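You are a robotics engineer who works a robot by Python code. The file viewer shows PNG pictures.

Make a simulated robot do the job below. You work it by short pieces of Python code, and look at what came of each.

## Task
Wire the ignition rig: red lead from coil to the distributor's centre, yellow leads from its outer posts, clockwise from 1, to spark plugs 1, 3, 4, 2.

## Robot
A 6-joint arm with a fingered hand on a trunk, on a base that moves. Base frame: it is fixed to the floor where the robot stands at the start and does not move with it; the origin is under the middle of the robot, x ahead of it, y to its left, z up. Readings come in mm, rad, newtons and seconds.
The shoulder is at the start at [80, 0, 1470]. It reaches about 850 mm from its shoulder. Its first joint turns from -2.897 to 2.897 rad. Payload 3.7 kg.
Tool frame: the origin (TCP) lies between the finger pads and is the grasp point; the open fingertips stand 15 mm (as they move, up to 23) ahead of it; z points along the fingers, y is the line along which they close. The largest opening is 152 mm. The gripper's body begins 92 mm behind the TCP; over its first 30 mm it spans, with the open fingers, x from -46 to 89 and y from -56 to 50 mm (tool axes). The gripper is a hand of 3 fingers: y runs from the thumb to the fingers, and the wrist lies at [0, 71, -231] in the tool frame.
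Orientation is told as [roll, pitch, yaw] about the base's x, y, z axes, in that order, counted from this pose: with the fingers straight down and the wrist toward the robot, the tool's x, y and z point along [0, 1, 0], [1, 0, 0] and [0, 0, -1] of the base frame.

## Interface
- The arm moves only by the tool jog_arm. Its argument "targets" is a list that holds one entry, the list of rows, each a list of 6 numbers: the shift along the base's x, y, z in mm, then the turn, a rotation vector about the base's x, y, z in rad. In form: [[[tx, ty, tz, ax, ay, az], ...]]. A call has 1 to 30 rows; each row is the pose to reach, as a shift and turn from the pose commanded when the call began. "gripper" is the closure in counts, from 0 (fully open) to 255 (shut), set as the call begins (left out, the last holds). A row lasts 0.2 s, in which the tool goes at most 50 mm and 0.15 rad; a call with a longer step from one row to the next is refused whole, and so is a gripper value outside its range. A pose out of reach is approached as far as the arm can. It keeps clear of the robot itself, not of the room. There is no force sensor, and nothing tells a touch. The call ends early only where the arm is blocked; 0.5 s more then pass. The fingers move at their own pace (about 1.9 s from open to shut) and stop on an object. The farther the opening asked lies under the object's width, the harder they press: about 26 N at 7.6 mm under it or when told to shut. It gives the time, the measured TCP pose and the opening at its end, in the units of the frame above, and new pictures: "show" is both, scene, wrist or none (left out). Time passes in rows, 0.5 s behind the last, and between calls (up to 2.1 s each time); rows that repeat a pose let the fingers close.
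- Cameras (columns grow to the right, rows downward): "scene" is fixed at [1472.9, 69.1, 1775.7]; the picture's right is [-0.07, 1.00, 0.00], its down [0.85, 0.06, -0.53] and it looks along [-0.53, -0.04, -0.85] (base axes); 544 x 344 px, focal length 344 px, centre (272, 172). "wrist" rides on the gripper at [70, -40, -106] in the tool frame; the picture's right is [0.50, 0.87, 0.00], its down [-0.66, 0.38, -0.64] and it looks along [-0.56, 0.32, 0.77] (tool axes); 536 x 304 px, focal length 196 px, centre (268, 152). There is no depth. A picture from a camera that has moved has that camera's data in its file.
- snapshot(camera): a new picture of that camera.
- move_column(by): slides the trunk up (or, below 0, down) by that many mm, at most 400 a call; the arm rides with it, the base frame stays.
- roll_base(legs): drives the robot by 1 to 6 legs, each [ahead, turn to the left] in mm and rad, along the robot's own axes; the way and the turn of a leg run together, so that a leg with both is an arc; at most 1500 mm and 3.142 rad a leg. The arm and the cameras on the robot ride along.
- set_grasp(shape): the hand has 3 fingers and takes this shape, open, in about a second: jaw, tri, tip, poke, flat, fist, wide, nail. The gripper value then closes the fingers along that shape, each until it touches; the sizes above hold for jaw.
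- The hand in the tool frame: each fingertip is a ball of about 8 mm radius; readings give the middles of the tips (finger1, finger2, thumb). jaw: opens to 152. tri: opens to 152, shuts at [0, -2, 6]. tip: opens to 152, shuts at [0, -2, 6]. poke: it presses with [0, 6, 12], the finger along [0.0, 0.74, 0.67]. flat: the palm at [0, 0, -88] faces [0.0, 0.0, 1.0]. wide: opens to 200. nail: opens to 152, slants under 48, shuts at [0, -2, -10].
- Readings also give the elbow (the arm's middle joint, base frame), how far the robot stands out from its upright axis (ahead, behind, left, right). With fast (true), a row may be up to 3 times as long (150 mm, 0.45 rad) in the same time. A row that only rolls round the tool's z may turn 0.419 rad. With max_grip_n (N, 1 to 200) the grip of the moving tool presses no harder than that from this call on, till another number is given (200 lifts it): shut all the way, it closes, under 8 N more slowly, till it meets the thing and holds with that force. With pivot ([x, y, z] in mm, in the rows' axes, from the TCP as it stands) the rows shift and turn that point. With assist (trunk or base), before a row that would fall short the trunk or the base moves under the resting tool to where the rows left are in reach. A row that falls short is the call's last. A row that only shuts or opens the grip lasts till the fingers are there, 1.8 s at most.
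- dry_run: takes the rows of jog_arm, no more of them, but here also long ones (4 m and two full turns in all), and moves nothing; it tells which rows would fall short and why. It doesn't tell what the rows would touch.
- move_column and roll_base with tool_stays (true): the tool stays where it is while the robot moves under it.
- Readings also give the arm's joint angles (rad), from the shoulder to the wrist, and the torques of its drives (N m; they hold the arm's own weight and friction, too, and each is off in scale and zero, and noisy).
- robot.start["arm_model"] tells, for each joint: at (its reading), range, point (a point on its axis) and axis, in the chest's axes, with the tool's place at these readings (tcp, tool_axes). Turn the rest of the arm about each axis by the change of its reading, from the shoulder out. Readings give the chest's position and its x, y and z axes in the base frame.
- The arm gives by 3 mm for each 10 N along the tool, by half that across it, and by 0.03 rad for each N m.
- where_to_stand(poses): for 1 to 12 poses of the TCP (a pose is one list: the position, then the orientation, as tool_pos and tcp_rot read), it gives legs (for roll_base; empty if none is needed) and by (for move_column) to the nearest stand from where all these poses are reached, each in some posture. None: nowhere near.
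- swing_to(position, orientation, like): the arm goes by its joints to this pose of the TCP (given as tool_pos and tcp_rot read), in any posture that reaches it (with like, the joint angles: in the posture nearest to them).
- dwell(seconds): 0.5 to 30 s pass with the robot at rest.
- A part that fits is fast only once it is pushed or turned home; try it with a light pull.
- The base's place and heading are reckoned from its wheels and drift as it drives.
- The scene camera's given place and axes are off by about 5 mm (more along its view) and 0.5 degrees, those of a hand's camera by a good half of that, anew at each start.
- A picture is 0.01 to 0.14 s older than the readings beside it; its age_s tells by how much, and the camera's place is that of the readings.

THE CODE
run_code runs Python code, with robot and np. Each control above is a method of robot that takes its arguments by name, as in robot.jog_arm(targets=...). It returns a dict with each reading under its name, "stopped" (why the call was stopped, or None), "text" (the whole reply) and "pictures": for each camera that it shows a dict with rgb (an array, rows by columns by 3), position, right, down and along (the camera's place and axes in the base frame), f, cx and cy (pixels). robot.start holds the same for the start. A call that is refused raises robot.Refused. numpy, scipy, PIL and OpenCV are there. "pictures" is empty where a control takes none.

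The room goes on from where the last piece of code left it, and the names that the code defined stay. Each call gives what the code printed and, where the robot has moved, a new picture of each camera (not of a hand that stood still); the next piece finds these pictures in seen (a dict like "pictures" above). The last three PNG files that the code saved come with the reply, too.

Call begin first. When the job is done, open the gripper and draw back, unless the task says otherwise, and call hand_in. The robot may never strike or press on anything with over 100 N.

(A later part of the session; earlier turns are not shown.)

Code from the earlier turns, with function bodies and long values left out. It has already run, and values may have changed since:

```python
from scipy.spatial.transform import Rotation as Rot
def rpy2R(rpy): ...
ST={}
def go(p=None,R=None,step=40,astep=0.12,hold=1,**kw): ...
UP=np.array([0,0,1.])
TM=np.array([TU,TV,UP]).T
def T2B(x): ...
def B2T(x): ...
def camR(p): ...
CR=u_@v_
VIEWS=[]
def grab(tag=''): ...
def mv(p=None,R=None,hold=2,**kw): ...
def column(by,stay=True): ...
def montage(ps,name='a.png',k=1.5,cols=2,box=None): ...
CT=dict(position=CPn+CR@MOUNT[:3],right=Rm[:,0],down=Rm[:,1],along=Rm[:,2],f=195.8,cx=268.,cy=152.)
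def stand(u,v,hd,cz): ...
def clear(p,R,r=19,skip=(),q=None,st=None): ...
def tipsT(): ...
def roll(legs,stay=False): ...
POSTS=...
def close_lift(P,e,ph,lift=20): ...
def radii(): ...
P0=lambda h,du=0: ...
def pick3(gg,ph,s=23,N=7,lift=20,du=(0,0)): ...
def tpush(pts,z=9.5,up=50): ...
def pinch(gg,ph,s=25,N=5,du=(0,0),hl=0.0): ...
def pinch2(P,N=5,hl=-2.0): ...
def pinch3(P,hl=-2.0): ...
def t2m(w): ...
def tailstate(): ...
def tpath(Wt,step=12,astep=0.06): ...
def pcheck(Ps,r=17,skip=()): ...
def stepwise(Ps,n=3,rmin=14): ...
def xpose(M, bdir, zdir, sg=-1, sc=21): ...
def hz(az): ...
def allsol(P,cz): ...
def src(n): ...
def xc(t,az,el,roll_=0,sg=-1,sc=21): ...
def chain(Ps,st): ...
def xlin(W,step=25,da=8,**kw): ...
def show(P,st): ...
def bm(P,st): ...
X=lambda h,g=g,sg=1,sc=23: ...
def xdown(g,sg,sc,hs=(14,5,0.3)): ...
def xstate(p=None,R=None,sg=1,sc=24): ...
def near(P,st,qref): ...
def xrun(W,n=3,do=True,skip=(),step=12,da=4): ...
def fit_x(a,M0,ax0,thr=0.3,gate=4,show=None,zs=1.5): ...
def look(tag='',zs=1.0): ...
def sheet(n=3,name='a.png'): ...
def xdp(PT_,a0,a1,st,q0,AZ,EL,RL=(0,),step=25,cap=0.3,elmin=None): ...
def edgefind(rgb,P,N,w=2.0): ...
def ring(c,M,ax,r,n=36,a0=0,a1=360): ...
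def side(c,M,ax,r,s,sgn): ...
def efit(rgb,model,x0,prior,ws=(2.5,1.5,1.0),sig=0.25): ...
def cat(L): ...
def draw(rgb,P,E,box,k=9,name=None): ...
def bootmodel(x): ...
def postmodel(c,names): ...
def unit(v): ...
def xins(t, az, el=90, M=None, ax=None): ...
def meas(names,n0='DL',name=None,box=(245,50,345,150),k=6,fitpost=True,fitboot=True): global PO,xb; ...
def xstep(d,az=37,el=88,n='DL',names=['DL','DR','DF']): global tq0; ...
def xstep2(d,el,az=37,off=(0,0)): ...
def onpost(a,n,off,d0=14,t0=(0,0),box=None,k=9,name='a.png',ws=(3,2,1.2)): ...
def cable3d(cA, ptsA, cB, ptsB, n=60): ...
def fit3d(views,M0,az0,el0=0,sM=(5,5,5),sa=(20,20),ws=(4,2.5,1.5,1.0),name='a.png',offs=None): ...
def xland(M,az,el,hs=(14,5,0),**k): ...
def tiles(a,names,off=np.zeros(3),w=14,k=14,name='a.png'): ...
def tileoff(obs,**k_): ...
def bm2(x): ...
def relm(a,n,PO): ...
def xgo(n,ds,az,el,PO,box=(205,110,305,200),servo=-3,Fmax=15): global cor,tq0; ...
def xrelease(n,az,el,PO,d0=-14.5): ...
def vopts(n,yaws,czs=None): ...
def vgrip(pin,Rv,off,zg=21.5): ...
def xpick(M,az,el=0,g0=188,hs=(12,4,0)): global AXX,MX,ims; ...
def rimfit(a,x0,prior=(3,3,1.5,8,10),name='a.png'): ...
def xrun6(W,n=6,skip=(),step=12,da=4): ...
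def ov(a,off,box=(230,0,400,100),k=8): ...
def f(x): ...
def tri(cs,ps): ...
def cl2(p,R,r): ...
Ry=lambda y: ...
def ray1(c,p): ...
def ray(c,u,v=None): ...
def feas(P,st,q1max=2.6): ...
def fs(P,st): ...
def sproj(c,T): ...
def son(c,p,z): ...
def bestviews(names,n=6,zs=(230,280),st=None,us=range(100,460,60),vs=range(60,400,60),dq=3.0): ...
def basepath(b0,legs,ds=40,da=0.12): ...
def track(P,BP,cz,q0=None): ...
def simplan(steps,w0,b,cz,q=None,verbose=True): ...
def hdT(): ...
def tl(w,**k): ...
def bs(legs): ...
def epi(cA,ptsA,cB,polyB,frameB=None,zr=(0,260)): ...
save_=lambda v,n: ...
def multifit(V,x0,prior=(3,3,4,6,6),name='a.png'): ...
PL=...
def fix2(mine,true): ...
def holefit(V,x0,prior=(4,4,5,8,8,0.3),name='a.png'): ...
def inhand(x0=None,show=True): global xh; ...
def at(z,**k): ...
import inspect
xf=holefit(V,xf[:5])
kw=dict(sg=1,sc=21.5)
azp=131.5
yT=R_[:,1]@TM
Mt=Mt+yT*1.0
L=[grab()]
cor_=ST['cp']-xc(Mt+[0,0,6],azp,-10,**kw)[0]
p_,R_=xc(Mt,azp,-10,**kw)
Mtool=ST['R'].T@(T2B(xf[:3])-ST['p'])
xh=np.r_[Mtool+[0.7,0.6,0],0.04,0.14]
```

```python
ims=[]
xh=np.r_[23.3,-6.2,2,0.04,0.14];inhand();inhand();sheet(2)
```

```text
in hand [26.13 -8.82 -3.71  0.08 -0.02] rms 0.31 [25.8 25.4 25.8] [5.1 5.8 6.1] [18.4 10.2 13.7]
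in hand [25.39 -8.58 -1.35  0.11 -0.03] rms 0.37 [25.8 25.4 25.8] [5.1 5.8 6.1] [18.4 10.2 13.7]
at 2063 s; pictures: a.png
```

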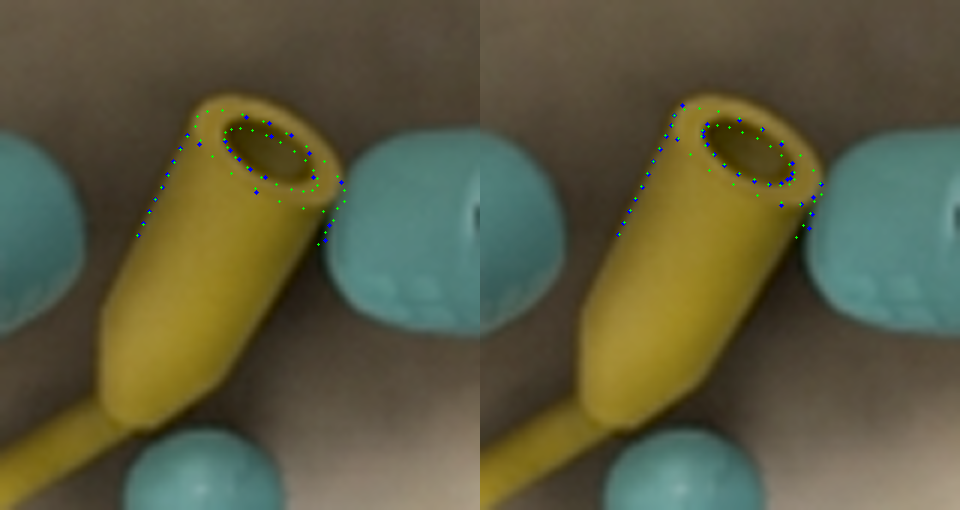

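```python
def tson(px,z):
    d=ray1(CT,px);return CT['position']+d*(z-CT['position'][2])/d[2]
for z in (1,2,3.5):print(tson((235+268/6-0.5,80+152/6-0.5),z).round(1))
print(tson((235+283/6-0.5,80+152/6-0.5),7.08).round(1))
```

```text
[24.8 -8.5  1. ]
[24.4 -8.2  2. ]
[23.8 -7.7  3.5]
[23.2 -5.3  7.1]
at 2063 s; pictures: none, as the robot has not moved
```

```python
pc=ST['cp'].copy();Rc_=ST['cR'].copy()
pc2=pc+Rc_@np.array([1.2,-1.8,0])
mv(pc2+UP*4,hold=2,step=3);mv(pc2,hold=3,step=2)
ims=[];xh=np.r_[23,-6.2,2.5,0.05,0.14];inhand();sheet(1)
```

```text
in hand [23.21 -6.31  2.31  0.13  0.14] rms 0.15 [26.  26.5 25.8] [5.8 6.2 6.1] [19.4 11.3 15.4]
at 2065 s; pictures: scene, wrist, a.png
```

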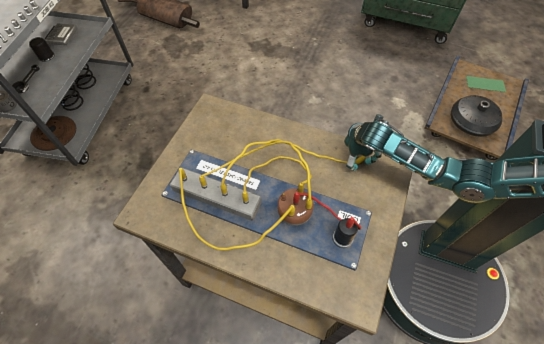

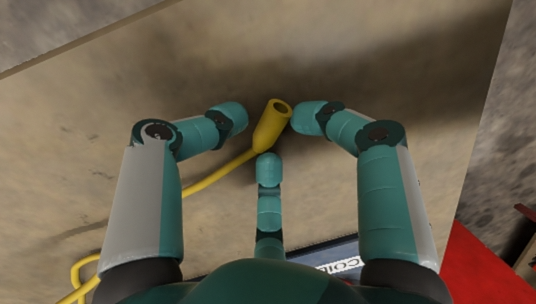

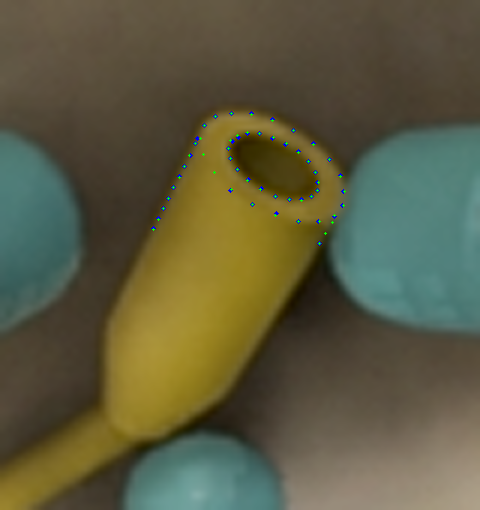

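```python
mv(ST['cp']-UP*1.6,hold=2,step=2);print(tipsT()[:,2].round(1))
ims=[]
go(gripper=255,max_grip_n=2.5,hold=4);inhand()
go(gripper=255,max_grip_n=2.5,hold=2);inhand()
sheet(2)
```

```text
[17.4  9.9 13.5]
in hand [23.29 -5.93  1.67  0.1   0.18] rms 0.49 [18.4 17.9 18.6] [4.6 6.2 5.8] [16.4  9.5 12.7]
in hand [23.58 -6.03  1.22  0.11  0.13] rms 0.49 [18.4 17.9 18.6] [4.6 6.2 5.8] [16.4  9.5 12.7]
at 2068 s; pictures: scene, wrist, a.png
```

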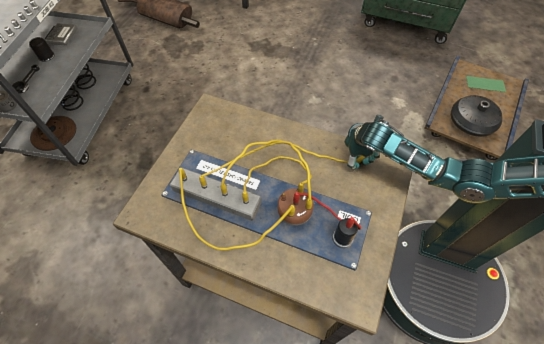

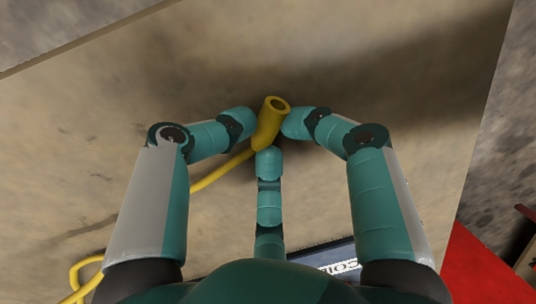

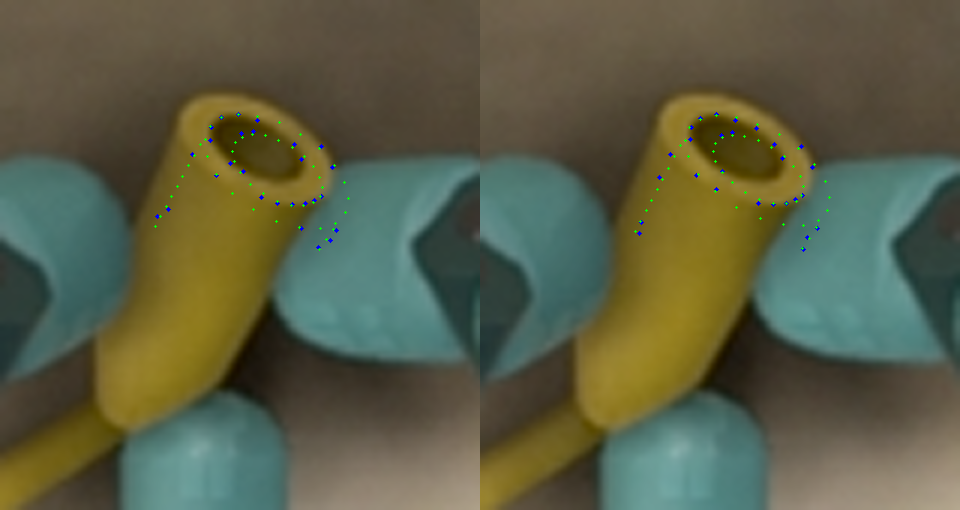

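```python
ims=[]
for z in (0,2,4):print(tson((235+258/6-0.5,80+148/6-0.5),z).round(1))
xh=np.r_[tson((235+258/6-0.5,80+148/6-0.5),1.5),0.13,0.14];inhand();print(np.array(ST['r']['fingertips']))
sheet(1)
```

```text
[25.1 -9.9  0. ]
[24.3 -9.3  2. ]
[23.5 -8.7  4. ]
in hand [24.53 -9.19  1.13  0.16  0.15] rms 0.15 [18.4 17.9 18.6] [4.6 6.2 5.8] [16.4  9.5 12.7]
[[ 16.    9.1   4.6]
 [-15.5   9.    6.2]
 [  0.4 -18.6   5.8]]
at 2068 s; pictures: a.png
```

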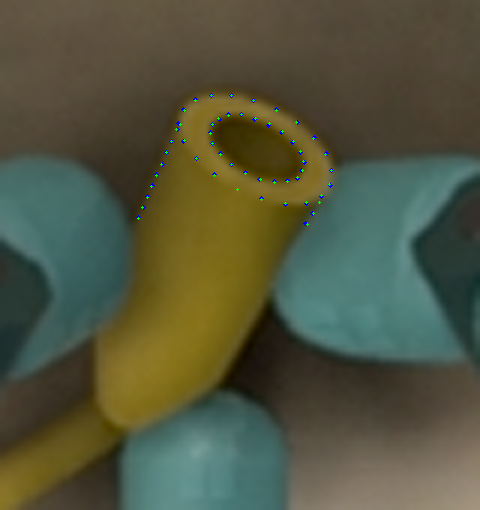

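```python
def fitin(px=None,z=3):
    global xh
    if px is not None:xh=np.r_[tson(px,z),xh[3:]]
    return inhand()
p0,R0=ST['cp'].copy(),ST['cR'].copy();piv=p0+R0@np.array([-15.5,9,6.2])
ims=[];LL=[]
for dg in (3.5,7,10.5):
    Q=Rot.from_rotvec(R0[:,1]*np.radians(dg)).as_matrix()
    if (Q@R0[:,0])[2]>R0[2,0]:Q=Q.T
    mv(piv+Q@(p0-piv),Q@R0,hold=2,step=2,astep=0.03);inhand();LL.append(VIEWS[-1]);print(xstate(**kw).round(1))
sheet(3)
```

```text
in hand [24.26 -9.    1.27  0.15  0.17] rms 0.19 [18.4 18.1 18.6] [4.6 5.4 5.8] [17.8  8.2 11. ]
[ 72.6 636.8  14.8 131.5  -6.5]
in hand [24.65 -9.14  0.25  0.16  0.18] rms 0.13 [18.4 18.1 18.6] [4.6 5.4 5.8] [17.   9.  11.7]
[ 72.5 636.9  12.5 131.5  -3. ]
in hand [25.02 -9.28 -1.14  0.15  0.21] rms 0.18 [17.7 18.4 18.6] [4.7 4.7 5.8] [14.5  9.3 10.9]
[ 72.4 637.   10.3 131.5   0.5]
at 2071 s; pictures: scene, wrist, a.png
```

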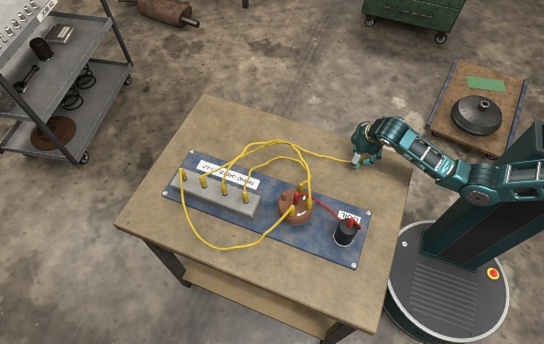

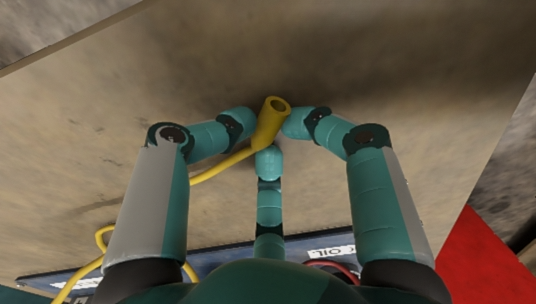

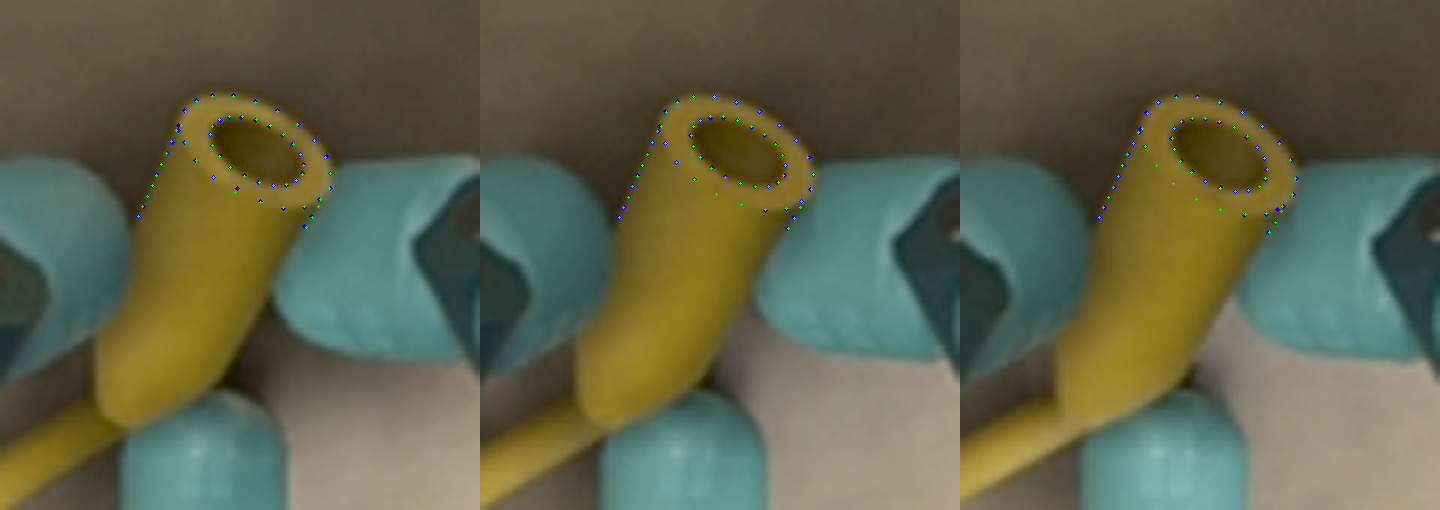

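```python
print(xstate(ST['p'],ST['R'],**kw).round(1),xstate(**kw).round(1),np.degrees(Rot.from_matrix(ST['R'].T@ST['cR']).as_rotvec()).round(1),(ST['p']-ST['cp'])@TM,ST['q'].round(2))
for v in LL:print(xstate(v['tp'],v['tR'],**kw).round(1),v['q'].round(2),np.degrees(Rot.from_matrix(camR(v).T@(v['tR']@CR)).as_rotvec()).round(1))
print(ST['r']['text'][:1500])
```

```text
[ 67.2 628.   14.7 155.7  -9.7] [ 72.4 637.   10.3 131.5   0.5] [ -2.  -10.   24.2] [-0.85 -0.83  0.59] [ 1.7   0.61  0.    1.35 -0.45 -1.42 -2.45]
[ 69.4 626.6  17.8 160.5 -16.2] [ 1.66  0.67  0.    1.23 -0.55 -1.45 -2.46] [  9.6  17.9 -16.4]
[ 68.3 626.5  17.1 157.6 -13.1] [ 1.67  0.64  0.    1.29 -0.51 -1.43 -2.45] [  9.7  17.8 -16.5]
[ 67.2 628.   14.7 155.7  -9.7] [ 1.7   0.61  0.    1.35 -0.45 -1.42 -2.45] [  9.5  17.9 -16.4]
t: 2071.1
tool_pos: [890.4, 278.9, 836.6]
tcp_rot: [-0.006, -0.001, 0.424]
finger_gap: 22.1
shape: jaw
fingertips: [[15.2, 9.0, 4.7], [-15.3, 10.2, 4.7], [0.4, -18.6, 5.8]]
joint angles: [1.696, 0.606, 0.0, 1.353, -0.454, -1.419, -2.45]
joint torques: [-0.13, 9.9, -0.28, 3.14, -0.14, 0.2, -0.02]
elbow: [1054.1, 545.3, 1000.7]
joints allow a turn about the tool's z of: [1.396, -0.524]
trunk travel left (down, up): [-621.0, 219.0]
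robot x, y, heading: [1065.0, 774.0, -0.272]
stands out: [268.0, 268.0, 304.0, 574.0]
chest position: [1066.0, 772.5, 1261.0]
chest axes: [[0.9623, -0.2719, 0.0], [0.2719, 0.9623, 0.0], [0.0, 0.0, 1.0]]
at 2071 s; pictures: none, as the robot has not moved
```

```python
import types
def names(co):
    s=set(co.co_names)
    for c in co.co_consts:
        if isinstance(c,types.CodeType):s|=names(c)
    return s
fn={k:names(v.__code__) for k,v in list(globals().items()) if isinstance(v,types.FunctionType) and v.__globals__ is globals()}
for n in ['R0','p0','piv','Q','LL','pc','pc2','Rc_','Mt','yT','azp','p_','R_','cor_','hp','tp','M0','M','T_','d','xf','Mtool','dg','z','v','h','t','f','g','e','names','fn','tson','fitin']:
    u=[k for k in fn if n in fn[k]]
    if u:print(n,u)
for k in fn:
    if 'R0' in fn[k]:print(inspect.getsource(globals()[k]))
```

```text
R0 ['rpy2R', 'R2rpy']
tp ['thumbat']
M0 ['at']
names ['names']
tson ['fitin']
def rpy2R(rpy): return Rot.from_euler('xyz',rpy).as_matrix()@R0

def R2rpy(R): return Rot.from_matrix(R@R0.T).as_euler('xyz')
at 2071 s; pictures: none, as the robot has not moved
```

```python
R0=np.array([[0,1.,0],[1,0,0],[0,0,-1]])
print([k for k in fn if 'thumbat' in fn[k] or 'at' in fn[k]])
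ST['R']=rpy2R(ST['r']['tcp_rot'])
print(xstate(ST['p'],ST['R'],**kw).round(1),xstate(**kw).round(1),tipsT()[:,2].round(1))
a=grab();print(np.degrees(Rot.from_matrix(camR(a).T@(a['tR']@CR)).as_rotvec()).round(1))
```

```text
['tpush']
[ 71.5 636.1  10.9 131.8   0.3] [ 72.4 637.   10.3 131.5   0.5] [11.8 12.  10.7]
[-0.1  0.   0.1]
at 2071 s; pictures: none, as the robot has not moved
```

```python
pin=np.array(POSTS['DR'])
for sc_ in (16,19,23):
    for el_ in (75,80,85,90,95,100):
        print(sc_,el_,[clear(*xc(pin+[0,0,-15],az_,el_,sg=1,sc=sc_),15,skip=('DR',)) for az_ in (-60,-45,-38,-30,-15,0)])
```

```text
16 75 [(-19.0, 'P1', 11), (2.6, 'P1', 10), (2.8, 'cap', 1), (0.9, 'DF', 28), (-10.4, 'DF', 29), (-13.5, 'DF', 29)]
16 80 [(-19.8, 'P1', 11), (2.0, 'cap', 1), (2.1, 'cap', 1), (1.7, 'DF', 28), (-9.0, 'DF', 29), (-15.5, 'DF', 29)]
16 85 [(-36.4, 'P3', 43), (1.2, 'cap', 1), (1.4, 'cap', 1), (1.5, 'cap', 1), (-7.6, 'DF', 29), (-17.1, 'DF', 29)]
16 90 [(-47.5, 'P3', 43), (0.6, 'cap', 1), (0.7, 'cap', 1), (0.8, 'cap', 2), (-6.4, 'DF', 29), (-17.9, 'DF', 29)]
16 95 [(-47.2, 'P3', 43), (-4.6, 'block', 39), (0.0, 'cap', 2), (-0.1, 'cap', 2), (-5.8, 'DF', 28), (-17.4, 'DF', 29)]
16 100 [(-48.0, 'P3', 43), (-15.0, 'block', 39), (-8.8, 'plate', 38), (-6.3, 'plate', 38), (-5.6, 'DF', 28), (-16.7, 'DF', 29)]
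19 75 [(-16.4, 'P1', 39), (2.7, 'P1', 10), (5.2, 'cap', 2), (0.6, 'DF', 28), (-10.8, 'DF', 29), (-13.2, 'DF', 31)]
19 80 [(-19.9, 'P1', 11), (2.7, 'P1', 10), (4.1, 'cap', 2), (1.5, 'DF', 28), (-9.4, 'DF', 29), (-15.0, 'DF', 29)]
19 85 [(-33.8, 'P3', 43), (2.8, 'P1', 10), (3.0, 'cap', 2), (2.4, 'DF', 28), (-7.8, 'DF', 29), (-16.9, 'DF', 29)]
19 90 [(-47.3, 'P3', 43), (1.9, 'cap', 2), (2.0, 'cap', 2), (1.9, 'cap', 2), (-6.4, 'DF', 29), (-17.9, 'DF', 29)]
19 95 [(-47.0, 'P3', 43), (-1.6, 'block', 39), (1.0, 'cap', 2), (1.0, 'cap', 2), (-5.7, 'DF', 28), (-17.3, 'DF', 29)]
19 100 [(-47.7, 'P3', 43), (-12.0, 'block', 39), (-6.2, 'block', 39), (-3.8, 'plate', 38), (-5.5, 'DF', 28), (-16.2, 'DF', 29)]
23 75 [(-14.1, 'P1', 39), (3.0, 'P1', 10), (4.7, 'DF', 28), (0.3, 'DF', 28), (-11.3, 'DF', 29), (-13.6, 'DF', 31)]
23 80 [(-19.7, 'P1', 11), (2.8, 'P1', 10), (6.1, 'DF', 28), (1.2, 'DF', 28), (-9.8, 'DF', 29), (-14.3, 'DF', 29)]
23 85 [(-30.1, 'P3', 43), (2.8, 'P1', 10), (5.4, 'cap', 2), (2.2, 'DF', 28), (-8.1, 'DF', 29), (-16.6, 'DF', 29)]
23 90 [(-45.9, 'P3', 43), (3.0, 'P1', 10), (4.3, 'cap', 2), (3.4, 'DF', 28), (-6.4, 'DF', 29), (-17.9, 'DF', 29)]
23 95 [(-46.8, 'P3', 43), (2.4, 'block', 39), (3.3, 'cap', 2), (3.2, 'cap', 2), (-5.7, 'DF', 28), (-17.0, 'DF', 29)]
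23 100 [(-47.3, 'P3', 43), (-8.1, 'block', 39), (-3.1, 'block', 39), (-0.2, 'plate', 38), (-5.3, 'DF', 28), (-15.6, 'DF', 29)]
at 2071 s; pictures: none, as the robot has not moved
```

```python
pA,RA=ST['cp'].copy(),ST['cR'].copy();pv_=pA+RA@np.array([-15.5,9,6.2])
Qq=Rot.from_rotvec(RA[:,1]*np.radians(9)).as_matrix()
if (Qq@RA[:,0])[2]<RA[2,0]:Qq=Qq.T
mv(pv_+Qq@(pA-pv_),Qq@RA,hold=2,step=2,astep=0.04);ims=[];inhand();print(xstate(**kw).round(1))
go(gripper=207,max_grip_n=200,hold=2);print(radii())
mv(ST['cp']+UP*2,hold=2,step=2,gripper=200);print(radii())
xh=np.array([24.5,-8,2,0.13,0.16]);inhand();sheet(2)
```

```text
in hand [24.96 -9.29 -0.89  0.15  0.22] rms 0.19 [17.7 18.4 18.6] [4.7 4.7 5.8] [15.2 10.7 12. ]
[ 72.8 636.6  16.1 131.5  -8.5]
[22.  21.6 22.1]
[23.8 25.4 25.3]
in hand [24.53 -8.03  2.38  0.19  0.11] rms 0.50 [23.8 25.4 25.3] [6.5 6.9 5.4] [17.6 10.8 15.7]
at 2075 s; pictures: scene, wrist, a.png
```

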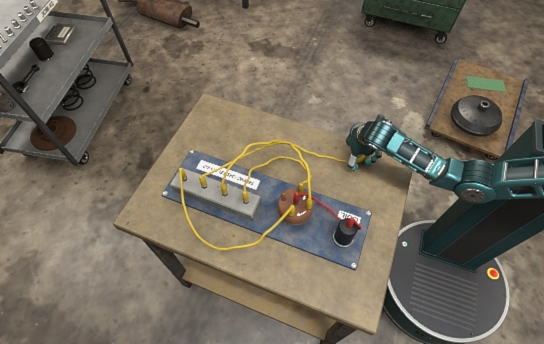

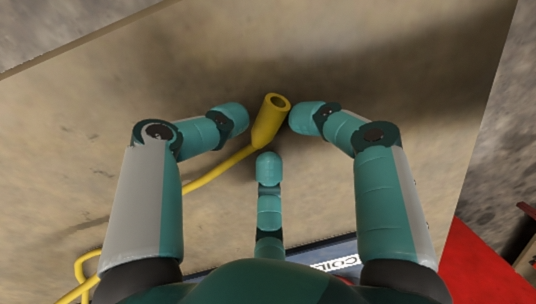

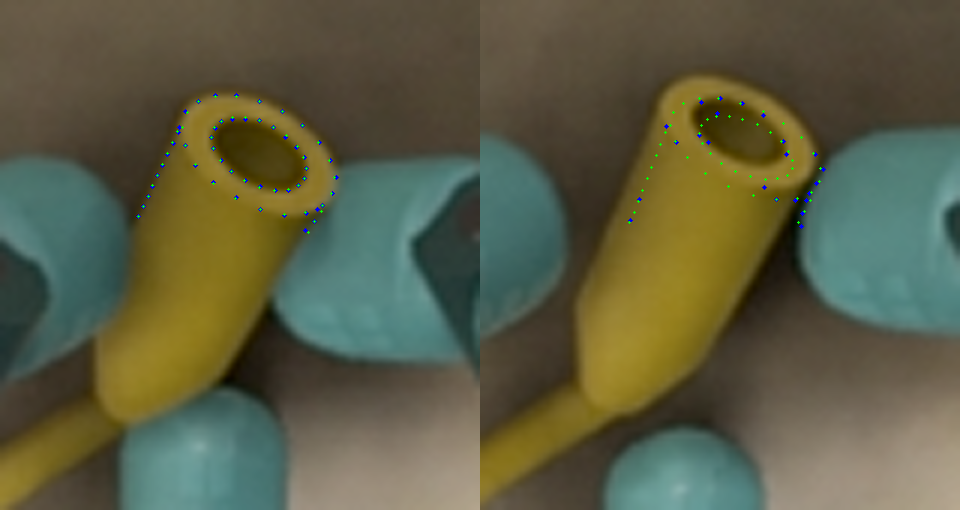

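```python
from scipy import ndimage as ndi_
def holepx(rgb,box=(255,80,305,135)):
    x0,y0,x1,y1=box;I=rgb[y0:y1,x0:x1].astype(float)
    Y=(I[...,0]>105)&(I[...,2]<0.5*I[...,0])&(I[...,1]>0.7*I[...,0])
    H=ndi_.binary_fill_holes(Y)&~Y;l,n=ndi_.label(H)
    if n==0:return None
    k=np.argmax(ndi_.sum(H,l,range(1,n+1)))+1;c=ndi_.center_of_mass(l==k);return (x0+c[1],y0+c[0])
def inh(z=None,sl=None):
    global xh
    px=holepx(grab()['rgb'])
    if px is None:print('no hole');return inhand()
    xh=np.r_[tson(px,xh[2] if z is None else z),xh[3:] if sl is None else sl];return inhand()
ims=[];print(holepx(grab()['rgb']));inh(3,(0.13,0.16));inh();sheet(2)
def world(x):
    M=B2T(ST['p']+ST['R']@x[:3]);a=(ST['R']@unit([1,-x[3],-x[4]]))@TM
    return np.r_[M,np.degrees(np.arctan2(a[1],a[0])),-np.degrees(np.arcsin(a[2]))]
print(world(xh).round(1))
```

```text
None
no hole
in hand [25.3  -8.81  1.75  0.23  0.02] rms 0.32 [23.8 25.4 25.3] [6.5 6.9 5.4] [17.6 10.8 15.7]
no hole
in hand [25.43 -9.06  1.53  0.22  0.01] rms 0.49 [23.8 25.4 25.3] [6.5 6.9 5.4] [17.6 10.8 15.7]
[ 66.4 635.   23.2 144.4  -8.9]
at 2075 s; pictures: a.png
```

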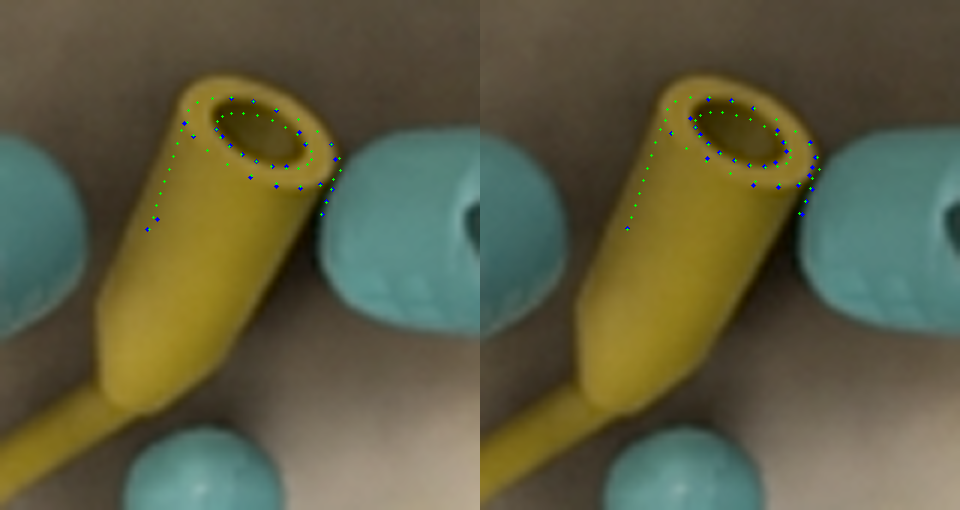

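```python
def inh(z=None,sl=None,w=5):
    global xh
    x=xh.copy()
    if z is not None:x[2]=z
    if sl is not None:x[3:]=sl
    I=grab()['rgb'].astype(float);I=I[...,0]-0.5*I[...,2];ax=unit([-1,x[3],x[4]]);best=(-1e9,0,0)
    for dx in np.arange(-w,w+.1,0.5):
        for dy in np.arange(-w,w+.1,0.5):
            M=x[:3]+[dx,dy,0]
            s=[ndi_.map_coordinates(I,ring(CT,M,ax,r_,16)[0].T[::-1],order=1) for r_ in (6.6,3.8)]
            sc=s[0].mean()-s[1].mean()-0.5*s[0].std()
            if sc>best[0]:best=(sc,dx,dy)
    x[:2]+=best[1:];xh=x;return inhand()
ims=[];inh(3,(0.13,0.16));inh();sheet(2);print(world(xh).round(1))
```

```text
in hand [26.05 -9.9   1.32  0.17  0.16] rms 0.17 [23.8 25.4 25.3] [6.5 6.9 5.4] [17.6 10.8 15.7]
in hand [26.12 -9.96  1.13  0.17  0.16] rms 0.17 [23.8 25.4 25.3] [6.5 6.9 5.4] [17.6 10.8 15.7]
[ 65.4 634.9  23.7 141.6 -17.5]
at 2075 s; pictures: a.png
```

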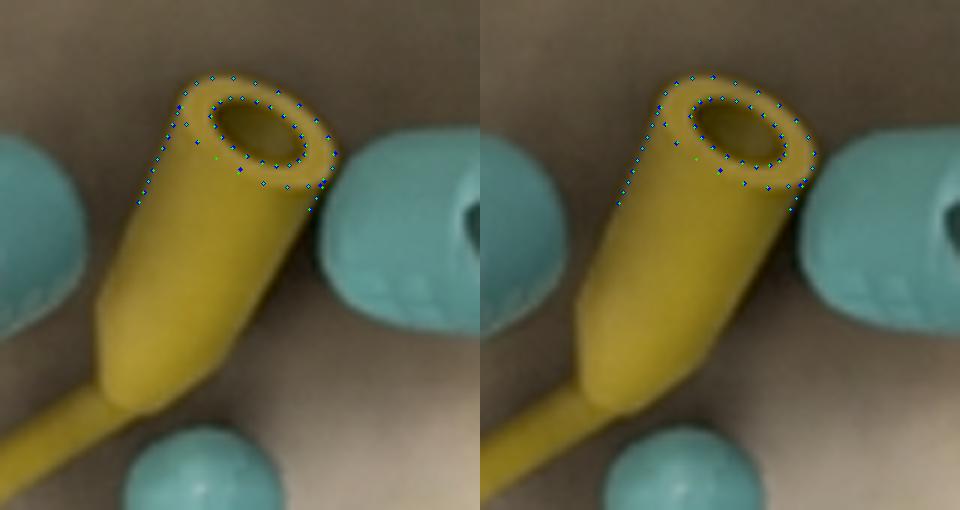

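```python
def aimfor(x,az,el,want=(20,-6.3),ztail=10.1,xt=-19.5):
    Mw=ST['cp']+ST['cR']@x[:3];R=xc([0,0,0],az,el,**kw)[1]
    # height from the tail-side finger, sideways place from the mouth
    best=None
    for zz in np.arange(-4,14,0.05):
        p=Mw-R@np.array([*want,zz]);e=abs(B2T(p+R@np.array([xt,11,6]))[2]-ztail)
        if best is None or e<best[0]:best=(e,p,zz)
    return best[1],R,best[2]
pB,RB,zz=aimfor(np.r_[25.1,-9.1,3.5],139.5,-13.5);print(zz,(pB-ST['cp'])@TM)
mv(ST['cp']+UP*2,hold=1,step=2,gripper=198)
mv(pB+UP*3,RB,hold=3,step=1.5,astep=0.03)
ims=[];xh=np.array([19.5,-6.3,zz+3,0.04,0.08]);inh();inh();sheet(2);print(world(xh).round(1),(ST['p']-ST['cp'])@TM)
```

```text
4.699999999999969 [-3.89  4.4   0.15]
in hand [19.74 -6.69  6.35  0.03  0.06] rms 0.14 [25.4 25.4 25.3] [7.8 6.9 5.4] [21.4 11.9 18.7]
in hand [19.95 -6.84  5.84  0.03  0.06] rms 0.15 [25.4 25.4 25.3] [7.8 6.9 5.4] [21.4 11.9 18.7]
[ 65.4 634.5  22.9 141.5 -17. ] [-1.39 -1.34  0.38]
at 2078 s; pictures: scene, wrist, a.png
```

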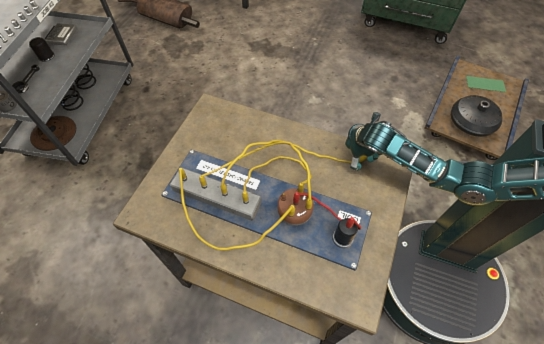

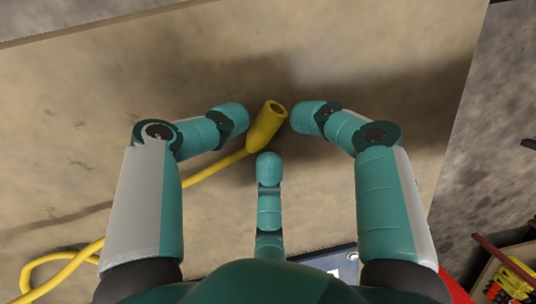

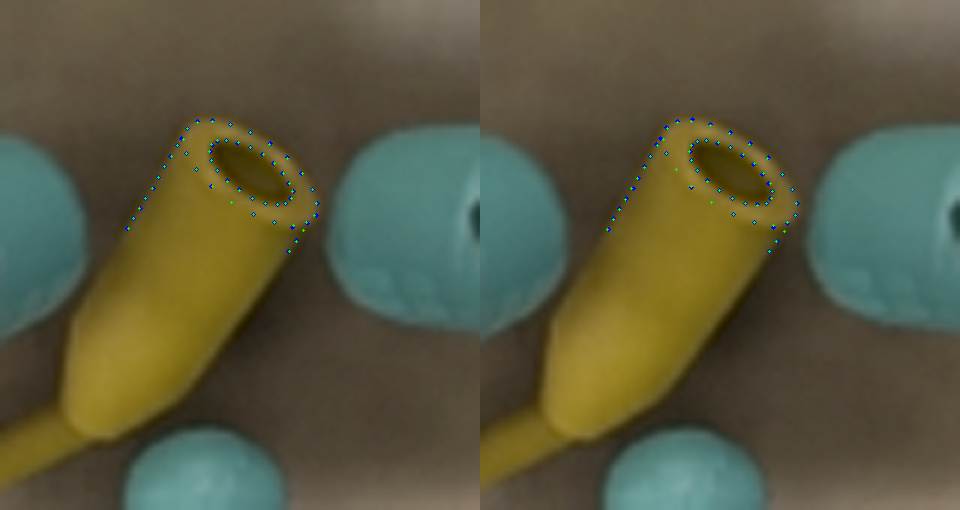

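```python
ims=[]
go(gripper=207,max_grip_n=200,hold=2);print(radii(),np.array(ST['r']['fingertips'])[:,2],tipsT()[:,2].round(1))
mv(pB+UP*(-0.6),RB,hold=3,step=1.5);inh(3.5)
go(gripper=255,max_grip_n=2.5,hold=4);inh()
sheet(2)
```

```text
[21.6 22.1 21.8] [5.4 7.1 6. ] [22.9 12.2 17.9]
in hand [20.78 -8.04  3.86  0.06  0.07] rms 0.19 [21.6 22.5 23. ] [5.4 6.  5.8] [18.9  9.1 14.2]
in hand [20.7  -8.22  6.22  0.11  0.06] rms 0.25 [16.8 18.4 19.9] [5.5 5.1 6.7] [17.4 10.6 12.9]
at 2082 s; pictures: scene, wrist, a.png
```

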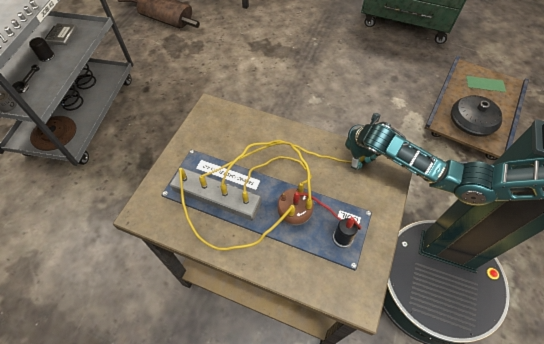

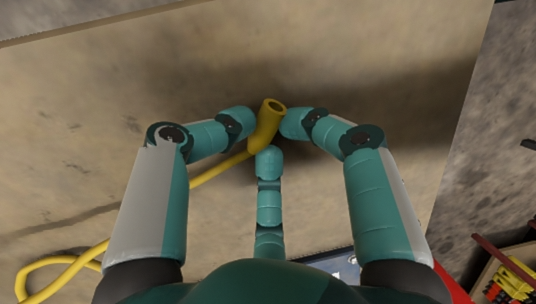

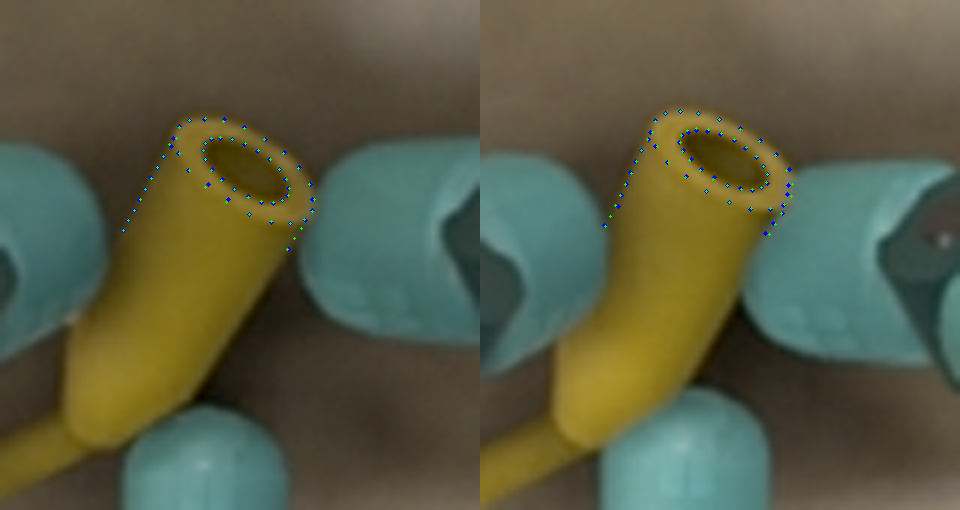

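```python
ims=[]
go(gripper=255,max_grip_n=4.5,hold=3);inh(4.5,w=3)
ok=radii()[2]>16 and abs(xh[4])<0.14
if ok:
    go(gripper=255,max_grip_n=7,hold=3);inh(w=3)
sheet(2)
```

```text
in hand [21.05 -8.14  5.77  0.1   0.07] rms 0.23 [16.8 17.1 19. ] [5.5 6.  6.3] [17.4 10.  13.3]
in hand [20.68 -8.04  6.47  0.1   0.07] rms 0.27 [15.1 15.8 19. ] [6.  5.8 6.3] [16.5 10.4 13.3]
at 2085 s; pictures: scene, wrist, a.png
```

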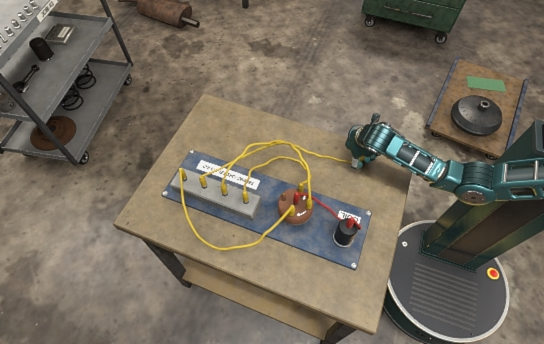

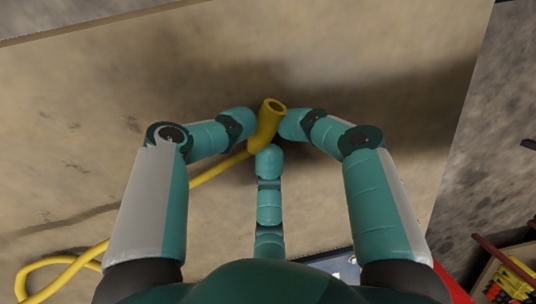

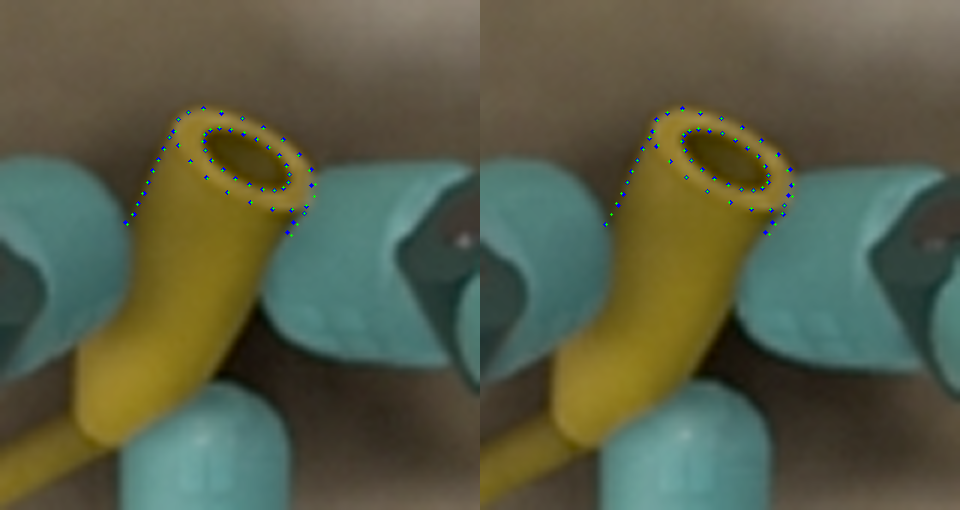

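```python
pA,RA=ST['cp'].copy(),ST['cR'].copy();pv_=pA+RA@np.array([-13.7,8,6.])
ims=[]
for dg in (5,9.5,13):
    Qq=Rot.from_rotvec(RA[:,1]*np.radians(dg)).as_matrix()
    if (Qq@RA[:,0])[2]>RA[2,0]:Qq=Qq.T
    mv(pv_+Qq@(pA-pv_),Qq@RA,hold=2,step=2,astep=0.03);inh(w=2);print(xstate(**kw).round(1))
    if xh[4]>0.12 or radii()[2]<17:break
sheet(3)
```

```text
in hand [20.8  -7.95  6.33  0.1   0.09] rms 0.26 [16.1 15.8 19. ] [5.3 5.8 6.3] [15.8 11.2 12.8]
[ 66.6 638.8  16.5 139.5  -8.5]
in hand [21.37 -8.26  5.77  0.11  0.07] rms 0.28 [16.8 15.8 19. ] [5.8 5.8 6.3] [12.8 10.8 11.3]
[ 66.4 639.1  13.8 139.5  -4. ]
in hand [21.68 -8.55  5.1   0.11  0.06] rms 0.23 [15.6 15.8 19. ] [6.2 5.8 6.3] [11.1 11.3 11.1]
[ 66.3 639.1  11.6 139.5  -0.5]
at 2090 s; pictures: scene, wrist, a.png
```

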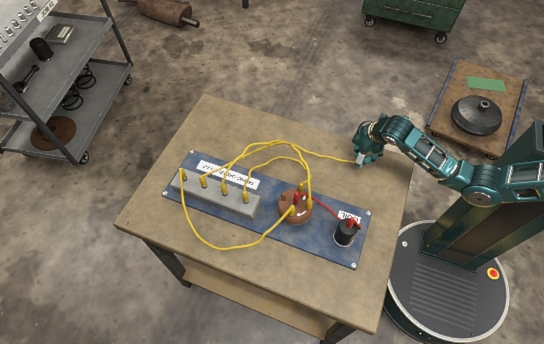

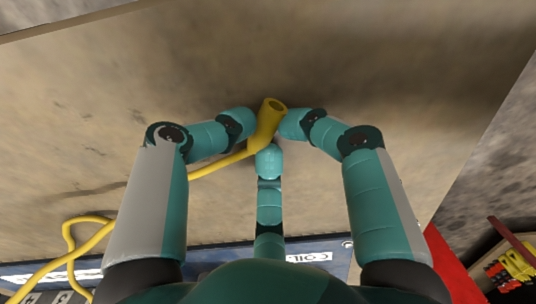

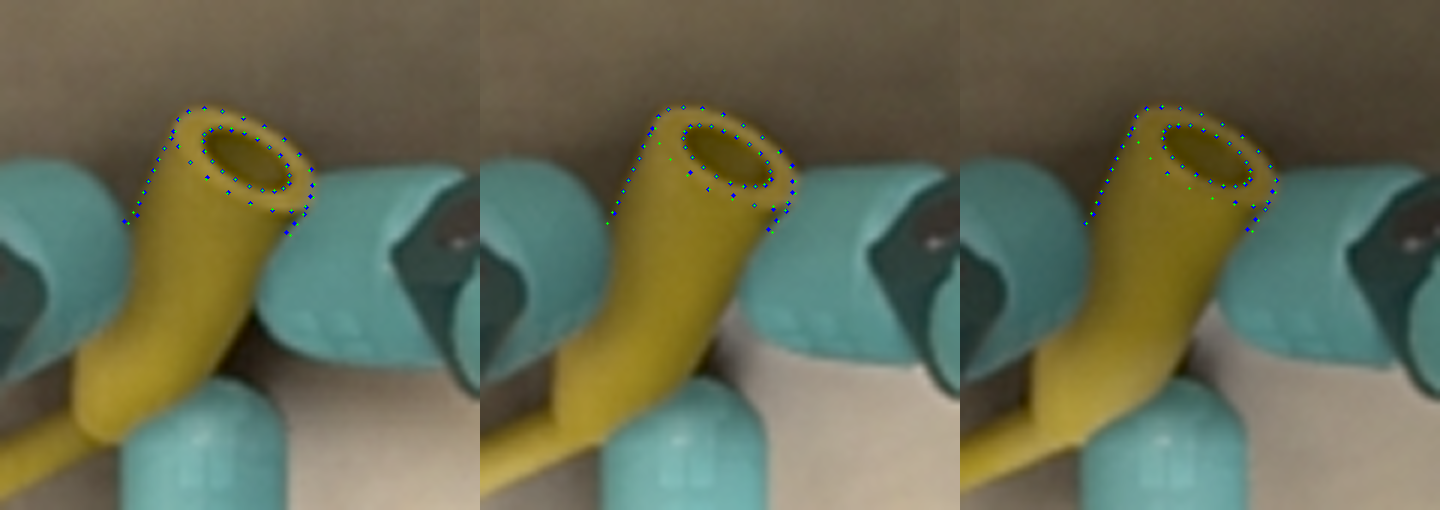

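```python
ims=[]
mv(ST['cp']-UP*1.7,hold=2,step=1);inh(w=2)
mv(ST['cp']+UP*9,hold=1,step=3);inh(w=2)
for F in (9.5,12):
    go(gripper=255,max_grip_n=F,hold=3);inh(w=2)
robot.dwell(seconds=2);inh(w=2)
sheet(3)
```

```text
in hand [22.   -8.82  3.92  0.11  0.08] rms 0.20 [15.4 15.8 19. ] [4.7 5.8 6.3] [12.3 11.  10.8]
in hand [21.8  -9.01  4.24  0.13  0.07] rms 0.22 [14.7 15.8 19. ] [6.  5.8 6.3] [17.3 17.3 17. ]
in hand [21.88 -8.86  4.32  0.12  0.08] rms 0.21 [14.6 14.6 19. ] [5.  5.5 6.3] [18.5 17.8 17.2]
in hand [22.51 -8.97  4.23  0.11  0.06] rms 0.18 [13.6 15.3 18.2] [4.9 5.  5.1] [18.5 18.2 18.3]
in hand [22.44 -8.72  4.79  0.12  0.06] rms 0.19 [13.6 15.3 18.2] [4.9 5.  5.1] [18.5 18.2 18.3]
at 2097 s; pictures: scene, wrist, a.png
```

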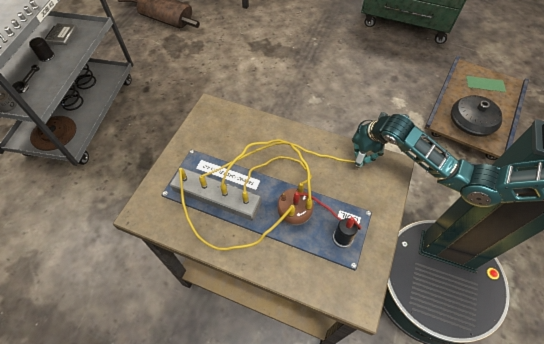

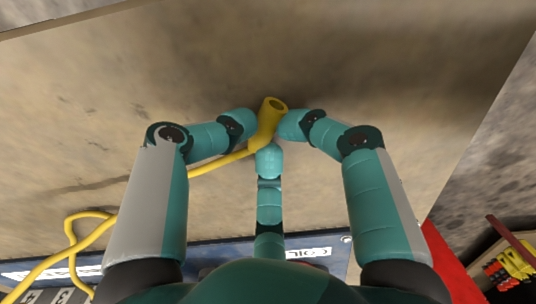

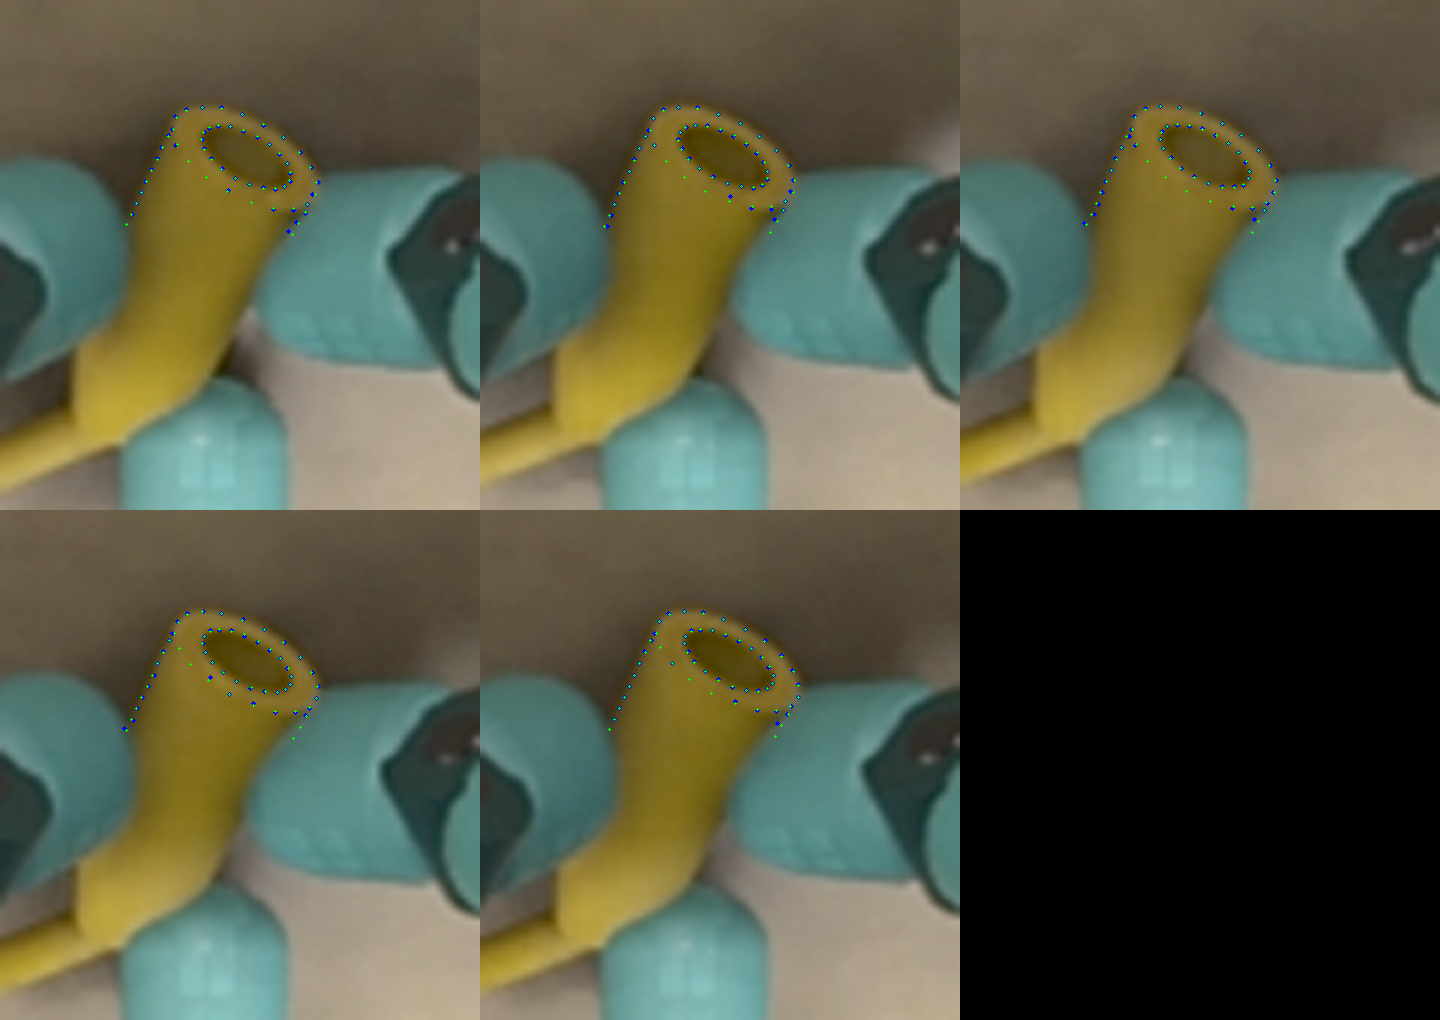

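```python
kw=dict(sg=1,sc=22.4)
print(PL)
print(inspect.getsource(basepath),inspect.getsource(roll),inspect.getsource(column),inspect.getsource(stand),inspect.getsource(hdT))
print(B2T(np.r_[ST['r']['robot x, y, heading'][:2],0]).round(),hdT(),ST['chest'],xstate(**kw))
```

```text
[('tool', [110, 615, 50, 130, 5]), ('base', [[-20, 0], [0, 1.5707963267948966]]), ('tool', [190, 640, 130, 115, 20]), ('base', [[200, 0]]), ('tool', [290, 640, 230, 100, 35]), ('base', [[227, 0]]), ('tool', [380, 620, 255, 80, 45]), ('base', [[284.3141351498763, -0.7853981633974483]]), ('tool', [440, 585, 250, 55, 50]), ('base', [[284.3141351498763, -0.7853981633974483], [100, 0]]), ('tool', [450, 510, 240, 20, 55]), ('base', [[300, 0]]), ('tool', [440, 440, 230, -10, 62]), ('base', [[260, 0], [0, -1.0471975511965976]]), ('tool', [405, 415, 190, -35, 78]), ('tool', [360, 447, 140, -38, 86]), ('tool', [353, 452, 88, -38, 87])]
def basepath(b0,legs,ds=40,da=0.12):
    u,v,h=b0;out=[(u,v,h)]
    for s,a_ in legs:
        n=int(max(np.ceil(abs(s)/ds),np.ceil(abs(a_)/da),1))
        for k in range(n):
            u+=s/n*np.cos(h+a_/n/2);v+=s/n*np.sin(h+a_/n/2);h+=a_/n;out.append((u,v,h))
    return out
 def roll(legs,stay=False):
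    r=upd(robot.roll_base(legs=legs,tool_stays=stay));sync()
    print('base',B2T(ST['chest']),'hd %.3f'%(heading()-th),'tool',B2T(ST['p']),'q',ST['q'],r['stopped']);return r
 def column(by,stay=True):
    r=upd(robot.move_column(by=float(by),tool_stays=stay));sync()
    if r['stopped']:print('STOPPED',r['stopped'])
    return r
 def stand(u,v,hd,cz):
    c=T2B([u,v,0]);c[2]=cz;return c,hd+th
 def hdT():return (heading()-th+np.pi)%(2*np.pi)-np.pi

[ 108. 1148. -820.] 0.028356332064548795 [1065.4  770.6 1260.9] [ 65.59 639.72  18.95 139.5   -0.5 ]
at 2097 s; pictures: none, as the robot has not moved
```

```python
b_now=(*B2T(ST['chest'])[:2],hdT());print(b_now)
PL2=[('tool',[105,620,50,130,5]),('col',80)]+PL[2:]
simplan(PL2,xstate(**kw),b_now,ST['chest'][2],q=ST['q'])
```

```text
(np.float64(109.24063952123228), np.float64(1144.7473539096602), np.float64(0.028356332064548795))
tool [105, 620, 50, 130, 5] m 0.44 (17.3, 'table') base [109.2, 1144.7, 0.0] q [ 1.7  0.7  1.4 -0.4 -1.5 -2.4]
col 80 m 0.54 (41.1, 'table') base [109.2, 1144.7, 0.0] q [ 1.7  0.6  1.2 -0.5 -1.3 -2.3]
tool [190, 640, 130, 115, 20] m 0.39 (51.3, 'table') base [109.2, 1144.7, 0.0] q [ 1.5  0.5  1.7 -0.5 -1.6 -2. ]
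base [[200, 0]] m 0.42 (122.9, 'table') base [309.2, 1150.4, 0.0] q [ 1.9  0.6  1.6 -0.3 -1.4 -2.3]
tool [290, 640, 230, 100, 35] m 0.29 (90.9, 'CO') base [309.2, 1150.4, 0.0] q [ 1.7  0.5  2.  -0.5 -1.7 -1.9]
base [[227, 0]] m 0.33 (92.2, 'CO') base [536.1, 1156.9, 0.0] q [ 2.2  0.7  1.5 -0.1 -1.4 -2.2]
tool [380, 620, 255, 80, 45] m 0.44 (86.9, 'CO') base [536.1, 1156.9, 0.0] q [ 1.9  0.6  1.8 -0.6 -1.6 -1.7]
base [[284.31, -0.79]] m 0.48 (101.3, 'CO') base [795.0, 1058.1, -0.8] q [ 1.8  0.7  1.7 -0.1 -1.4 -2.1]
tool [440, 585, 250, 55, 50] m 0.50 (103.3, 'CO') base [795.0, 1058.1, -0.8] q [ 1.5  0.6  1.8 -0.7 -1.5 -1.6]
base [[284.31, -0.79], [100.0, 0.0]] m 0.31 (124.7, 'CO') base [911.2, 705.2, -1.5] q [ 1.8  0.4  2.2  0.3 -1.6 -2.2]
tool [450, 510, 240, 20, 55] m 0.22 (115.9, 'DF') base [911.2, 705.2, -1.5] q [ 1.2  0.2  2.3 -0.8 -1.6 -1.5]
base [[300, 0]] m 0.19 (115.9, 'DF') base [919.7, 405.3, -1.5] q [ 2.2  0.3  2.2  0.1 -1.4 -2.1]
tool [440, 440, 230, -10, 62] m 0.30 (110.9, 'DF') base [919.7, 405.3, -1.5] q [ 1.6  0.2  2.2 -0.8 -1.4 -1.3]
base [[260.0, 0.0], [0.0, -1.05]] m 0.37 (114.9, 'DF') base [927.0, 145.4, -2.6] q [ 1.3  0.3  2.1 -0.2 -1.2 -1.8]
tool [405, 415, 190, -35, 78] m 0.46 (66.7, 'P1') base [927.0, 145.4, -2.6] q [ 0.9  0.1  1.9 -1.1 -1.1 -0.7]
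tool [360, 447, 140, -38, 86] m 0.80 (20.2, 'P1') base [927.0, 145.4, -2.6] q [ 0.9  0.3  1.4 -1.5 -1.  -0.1]
tool [353, 452, 88, -38, 87] m 0.84 (-1.6, 'DR') base [927.0, 145.4, -2.6] q [ 0.9  0.3  1.  -1.7 -1.   0.2]
at 2097 s; pictures: none, as the robot has not moved
```

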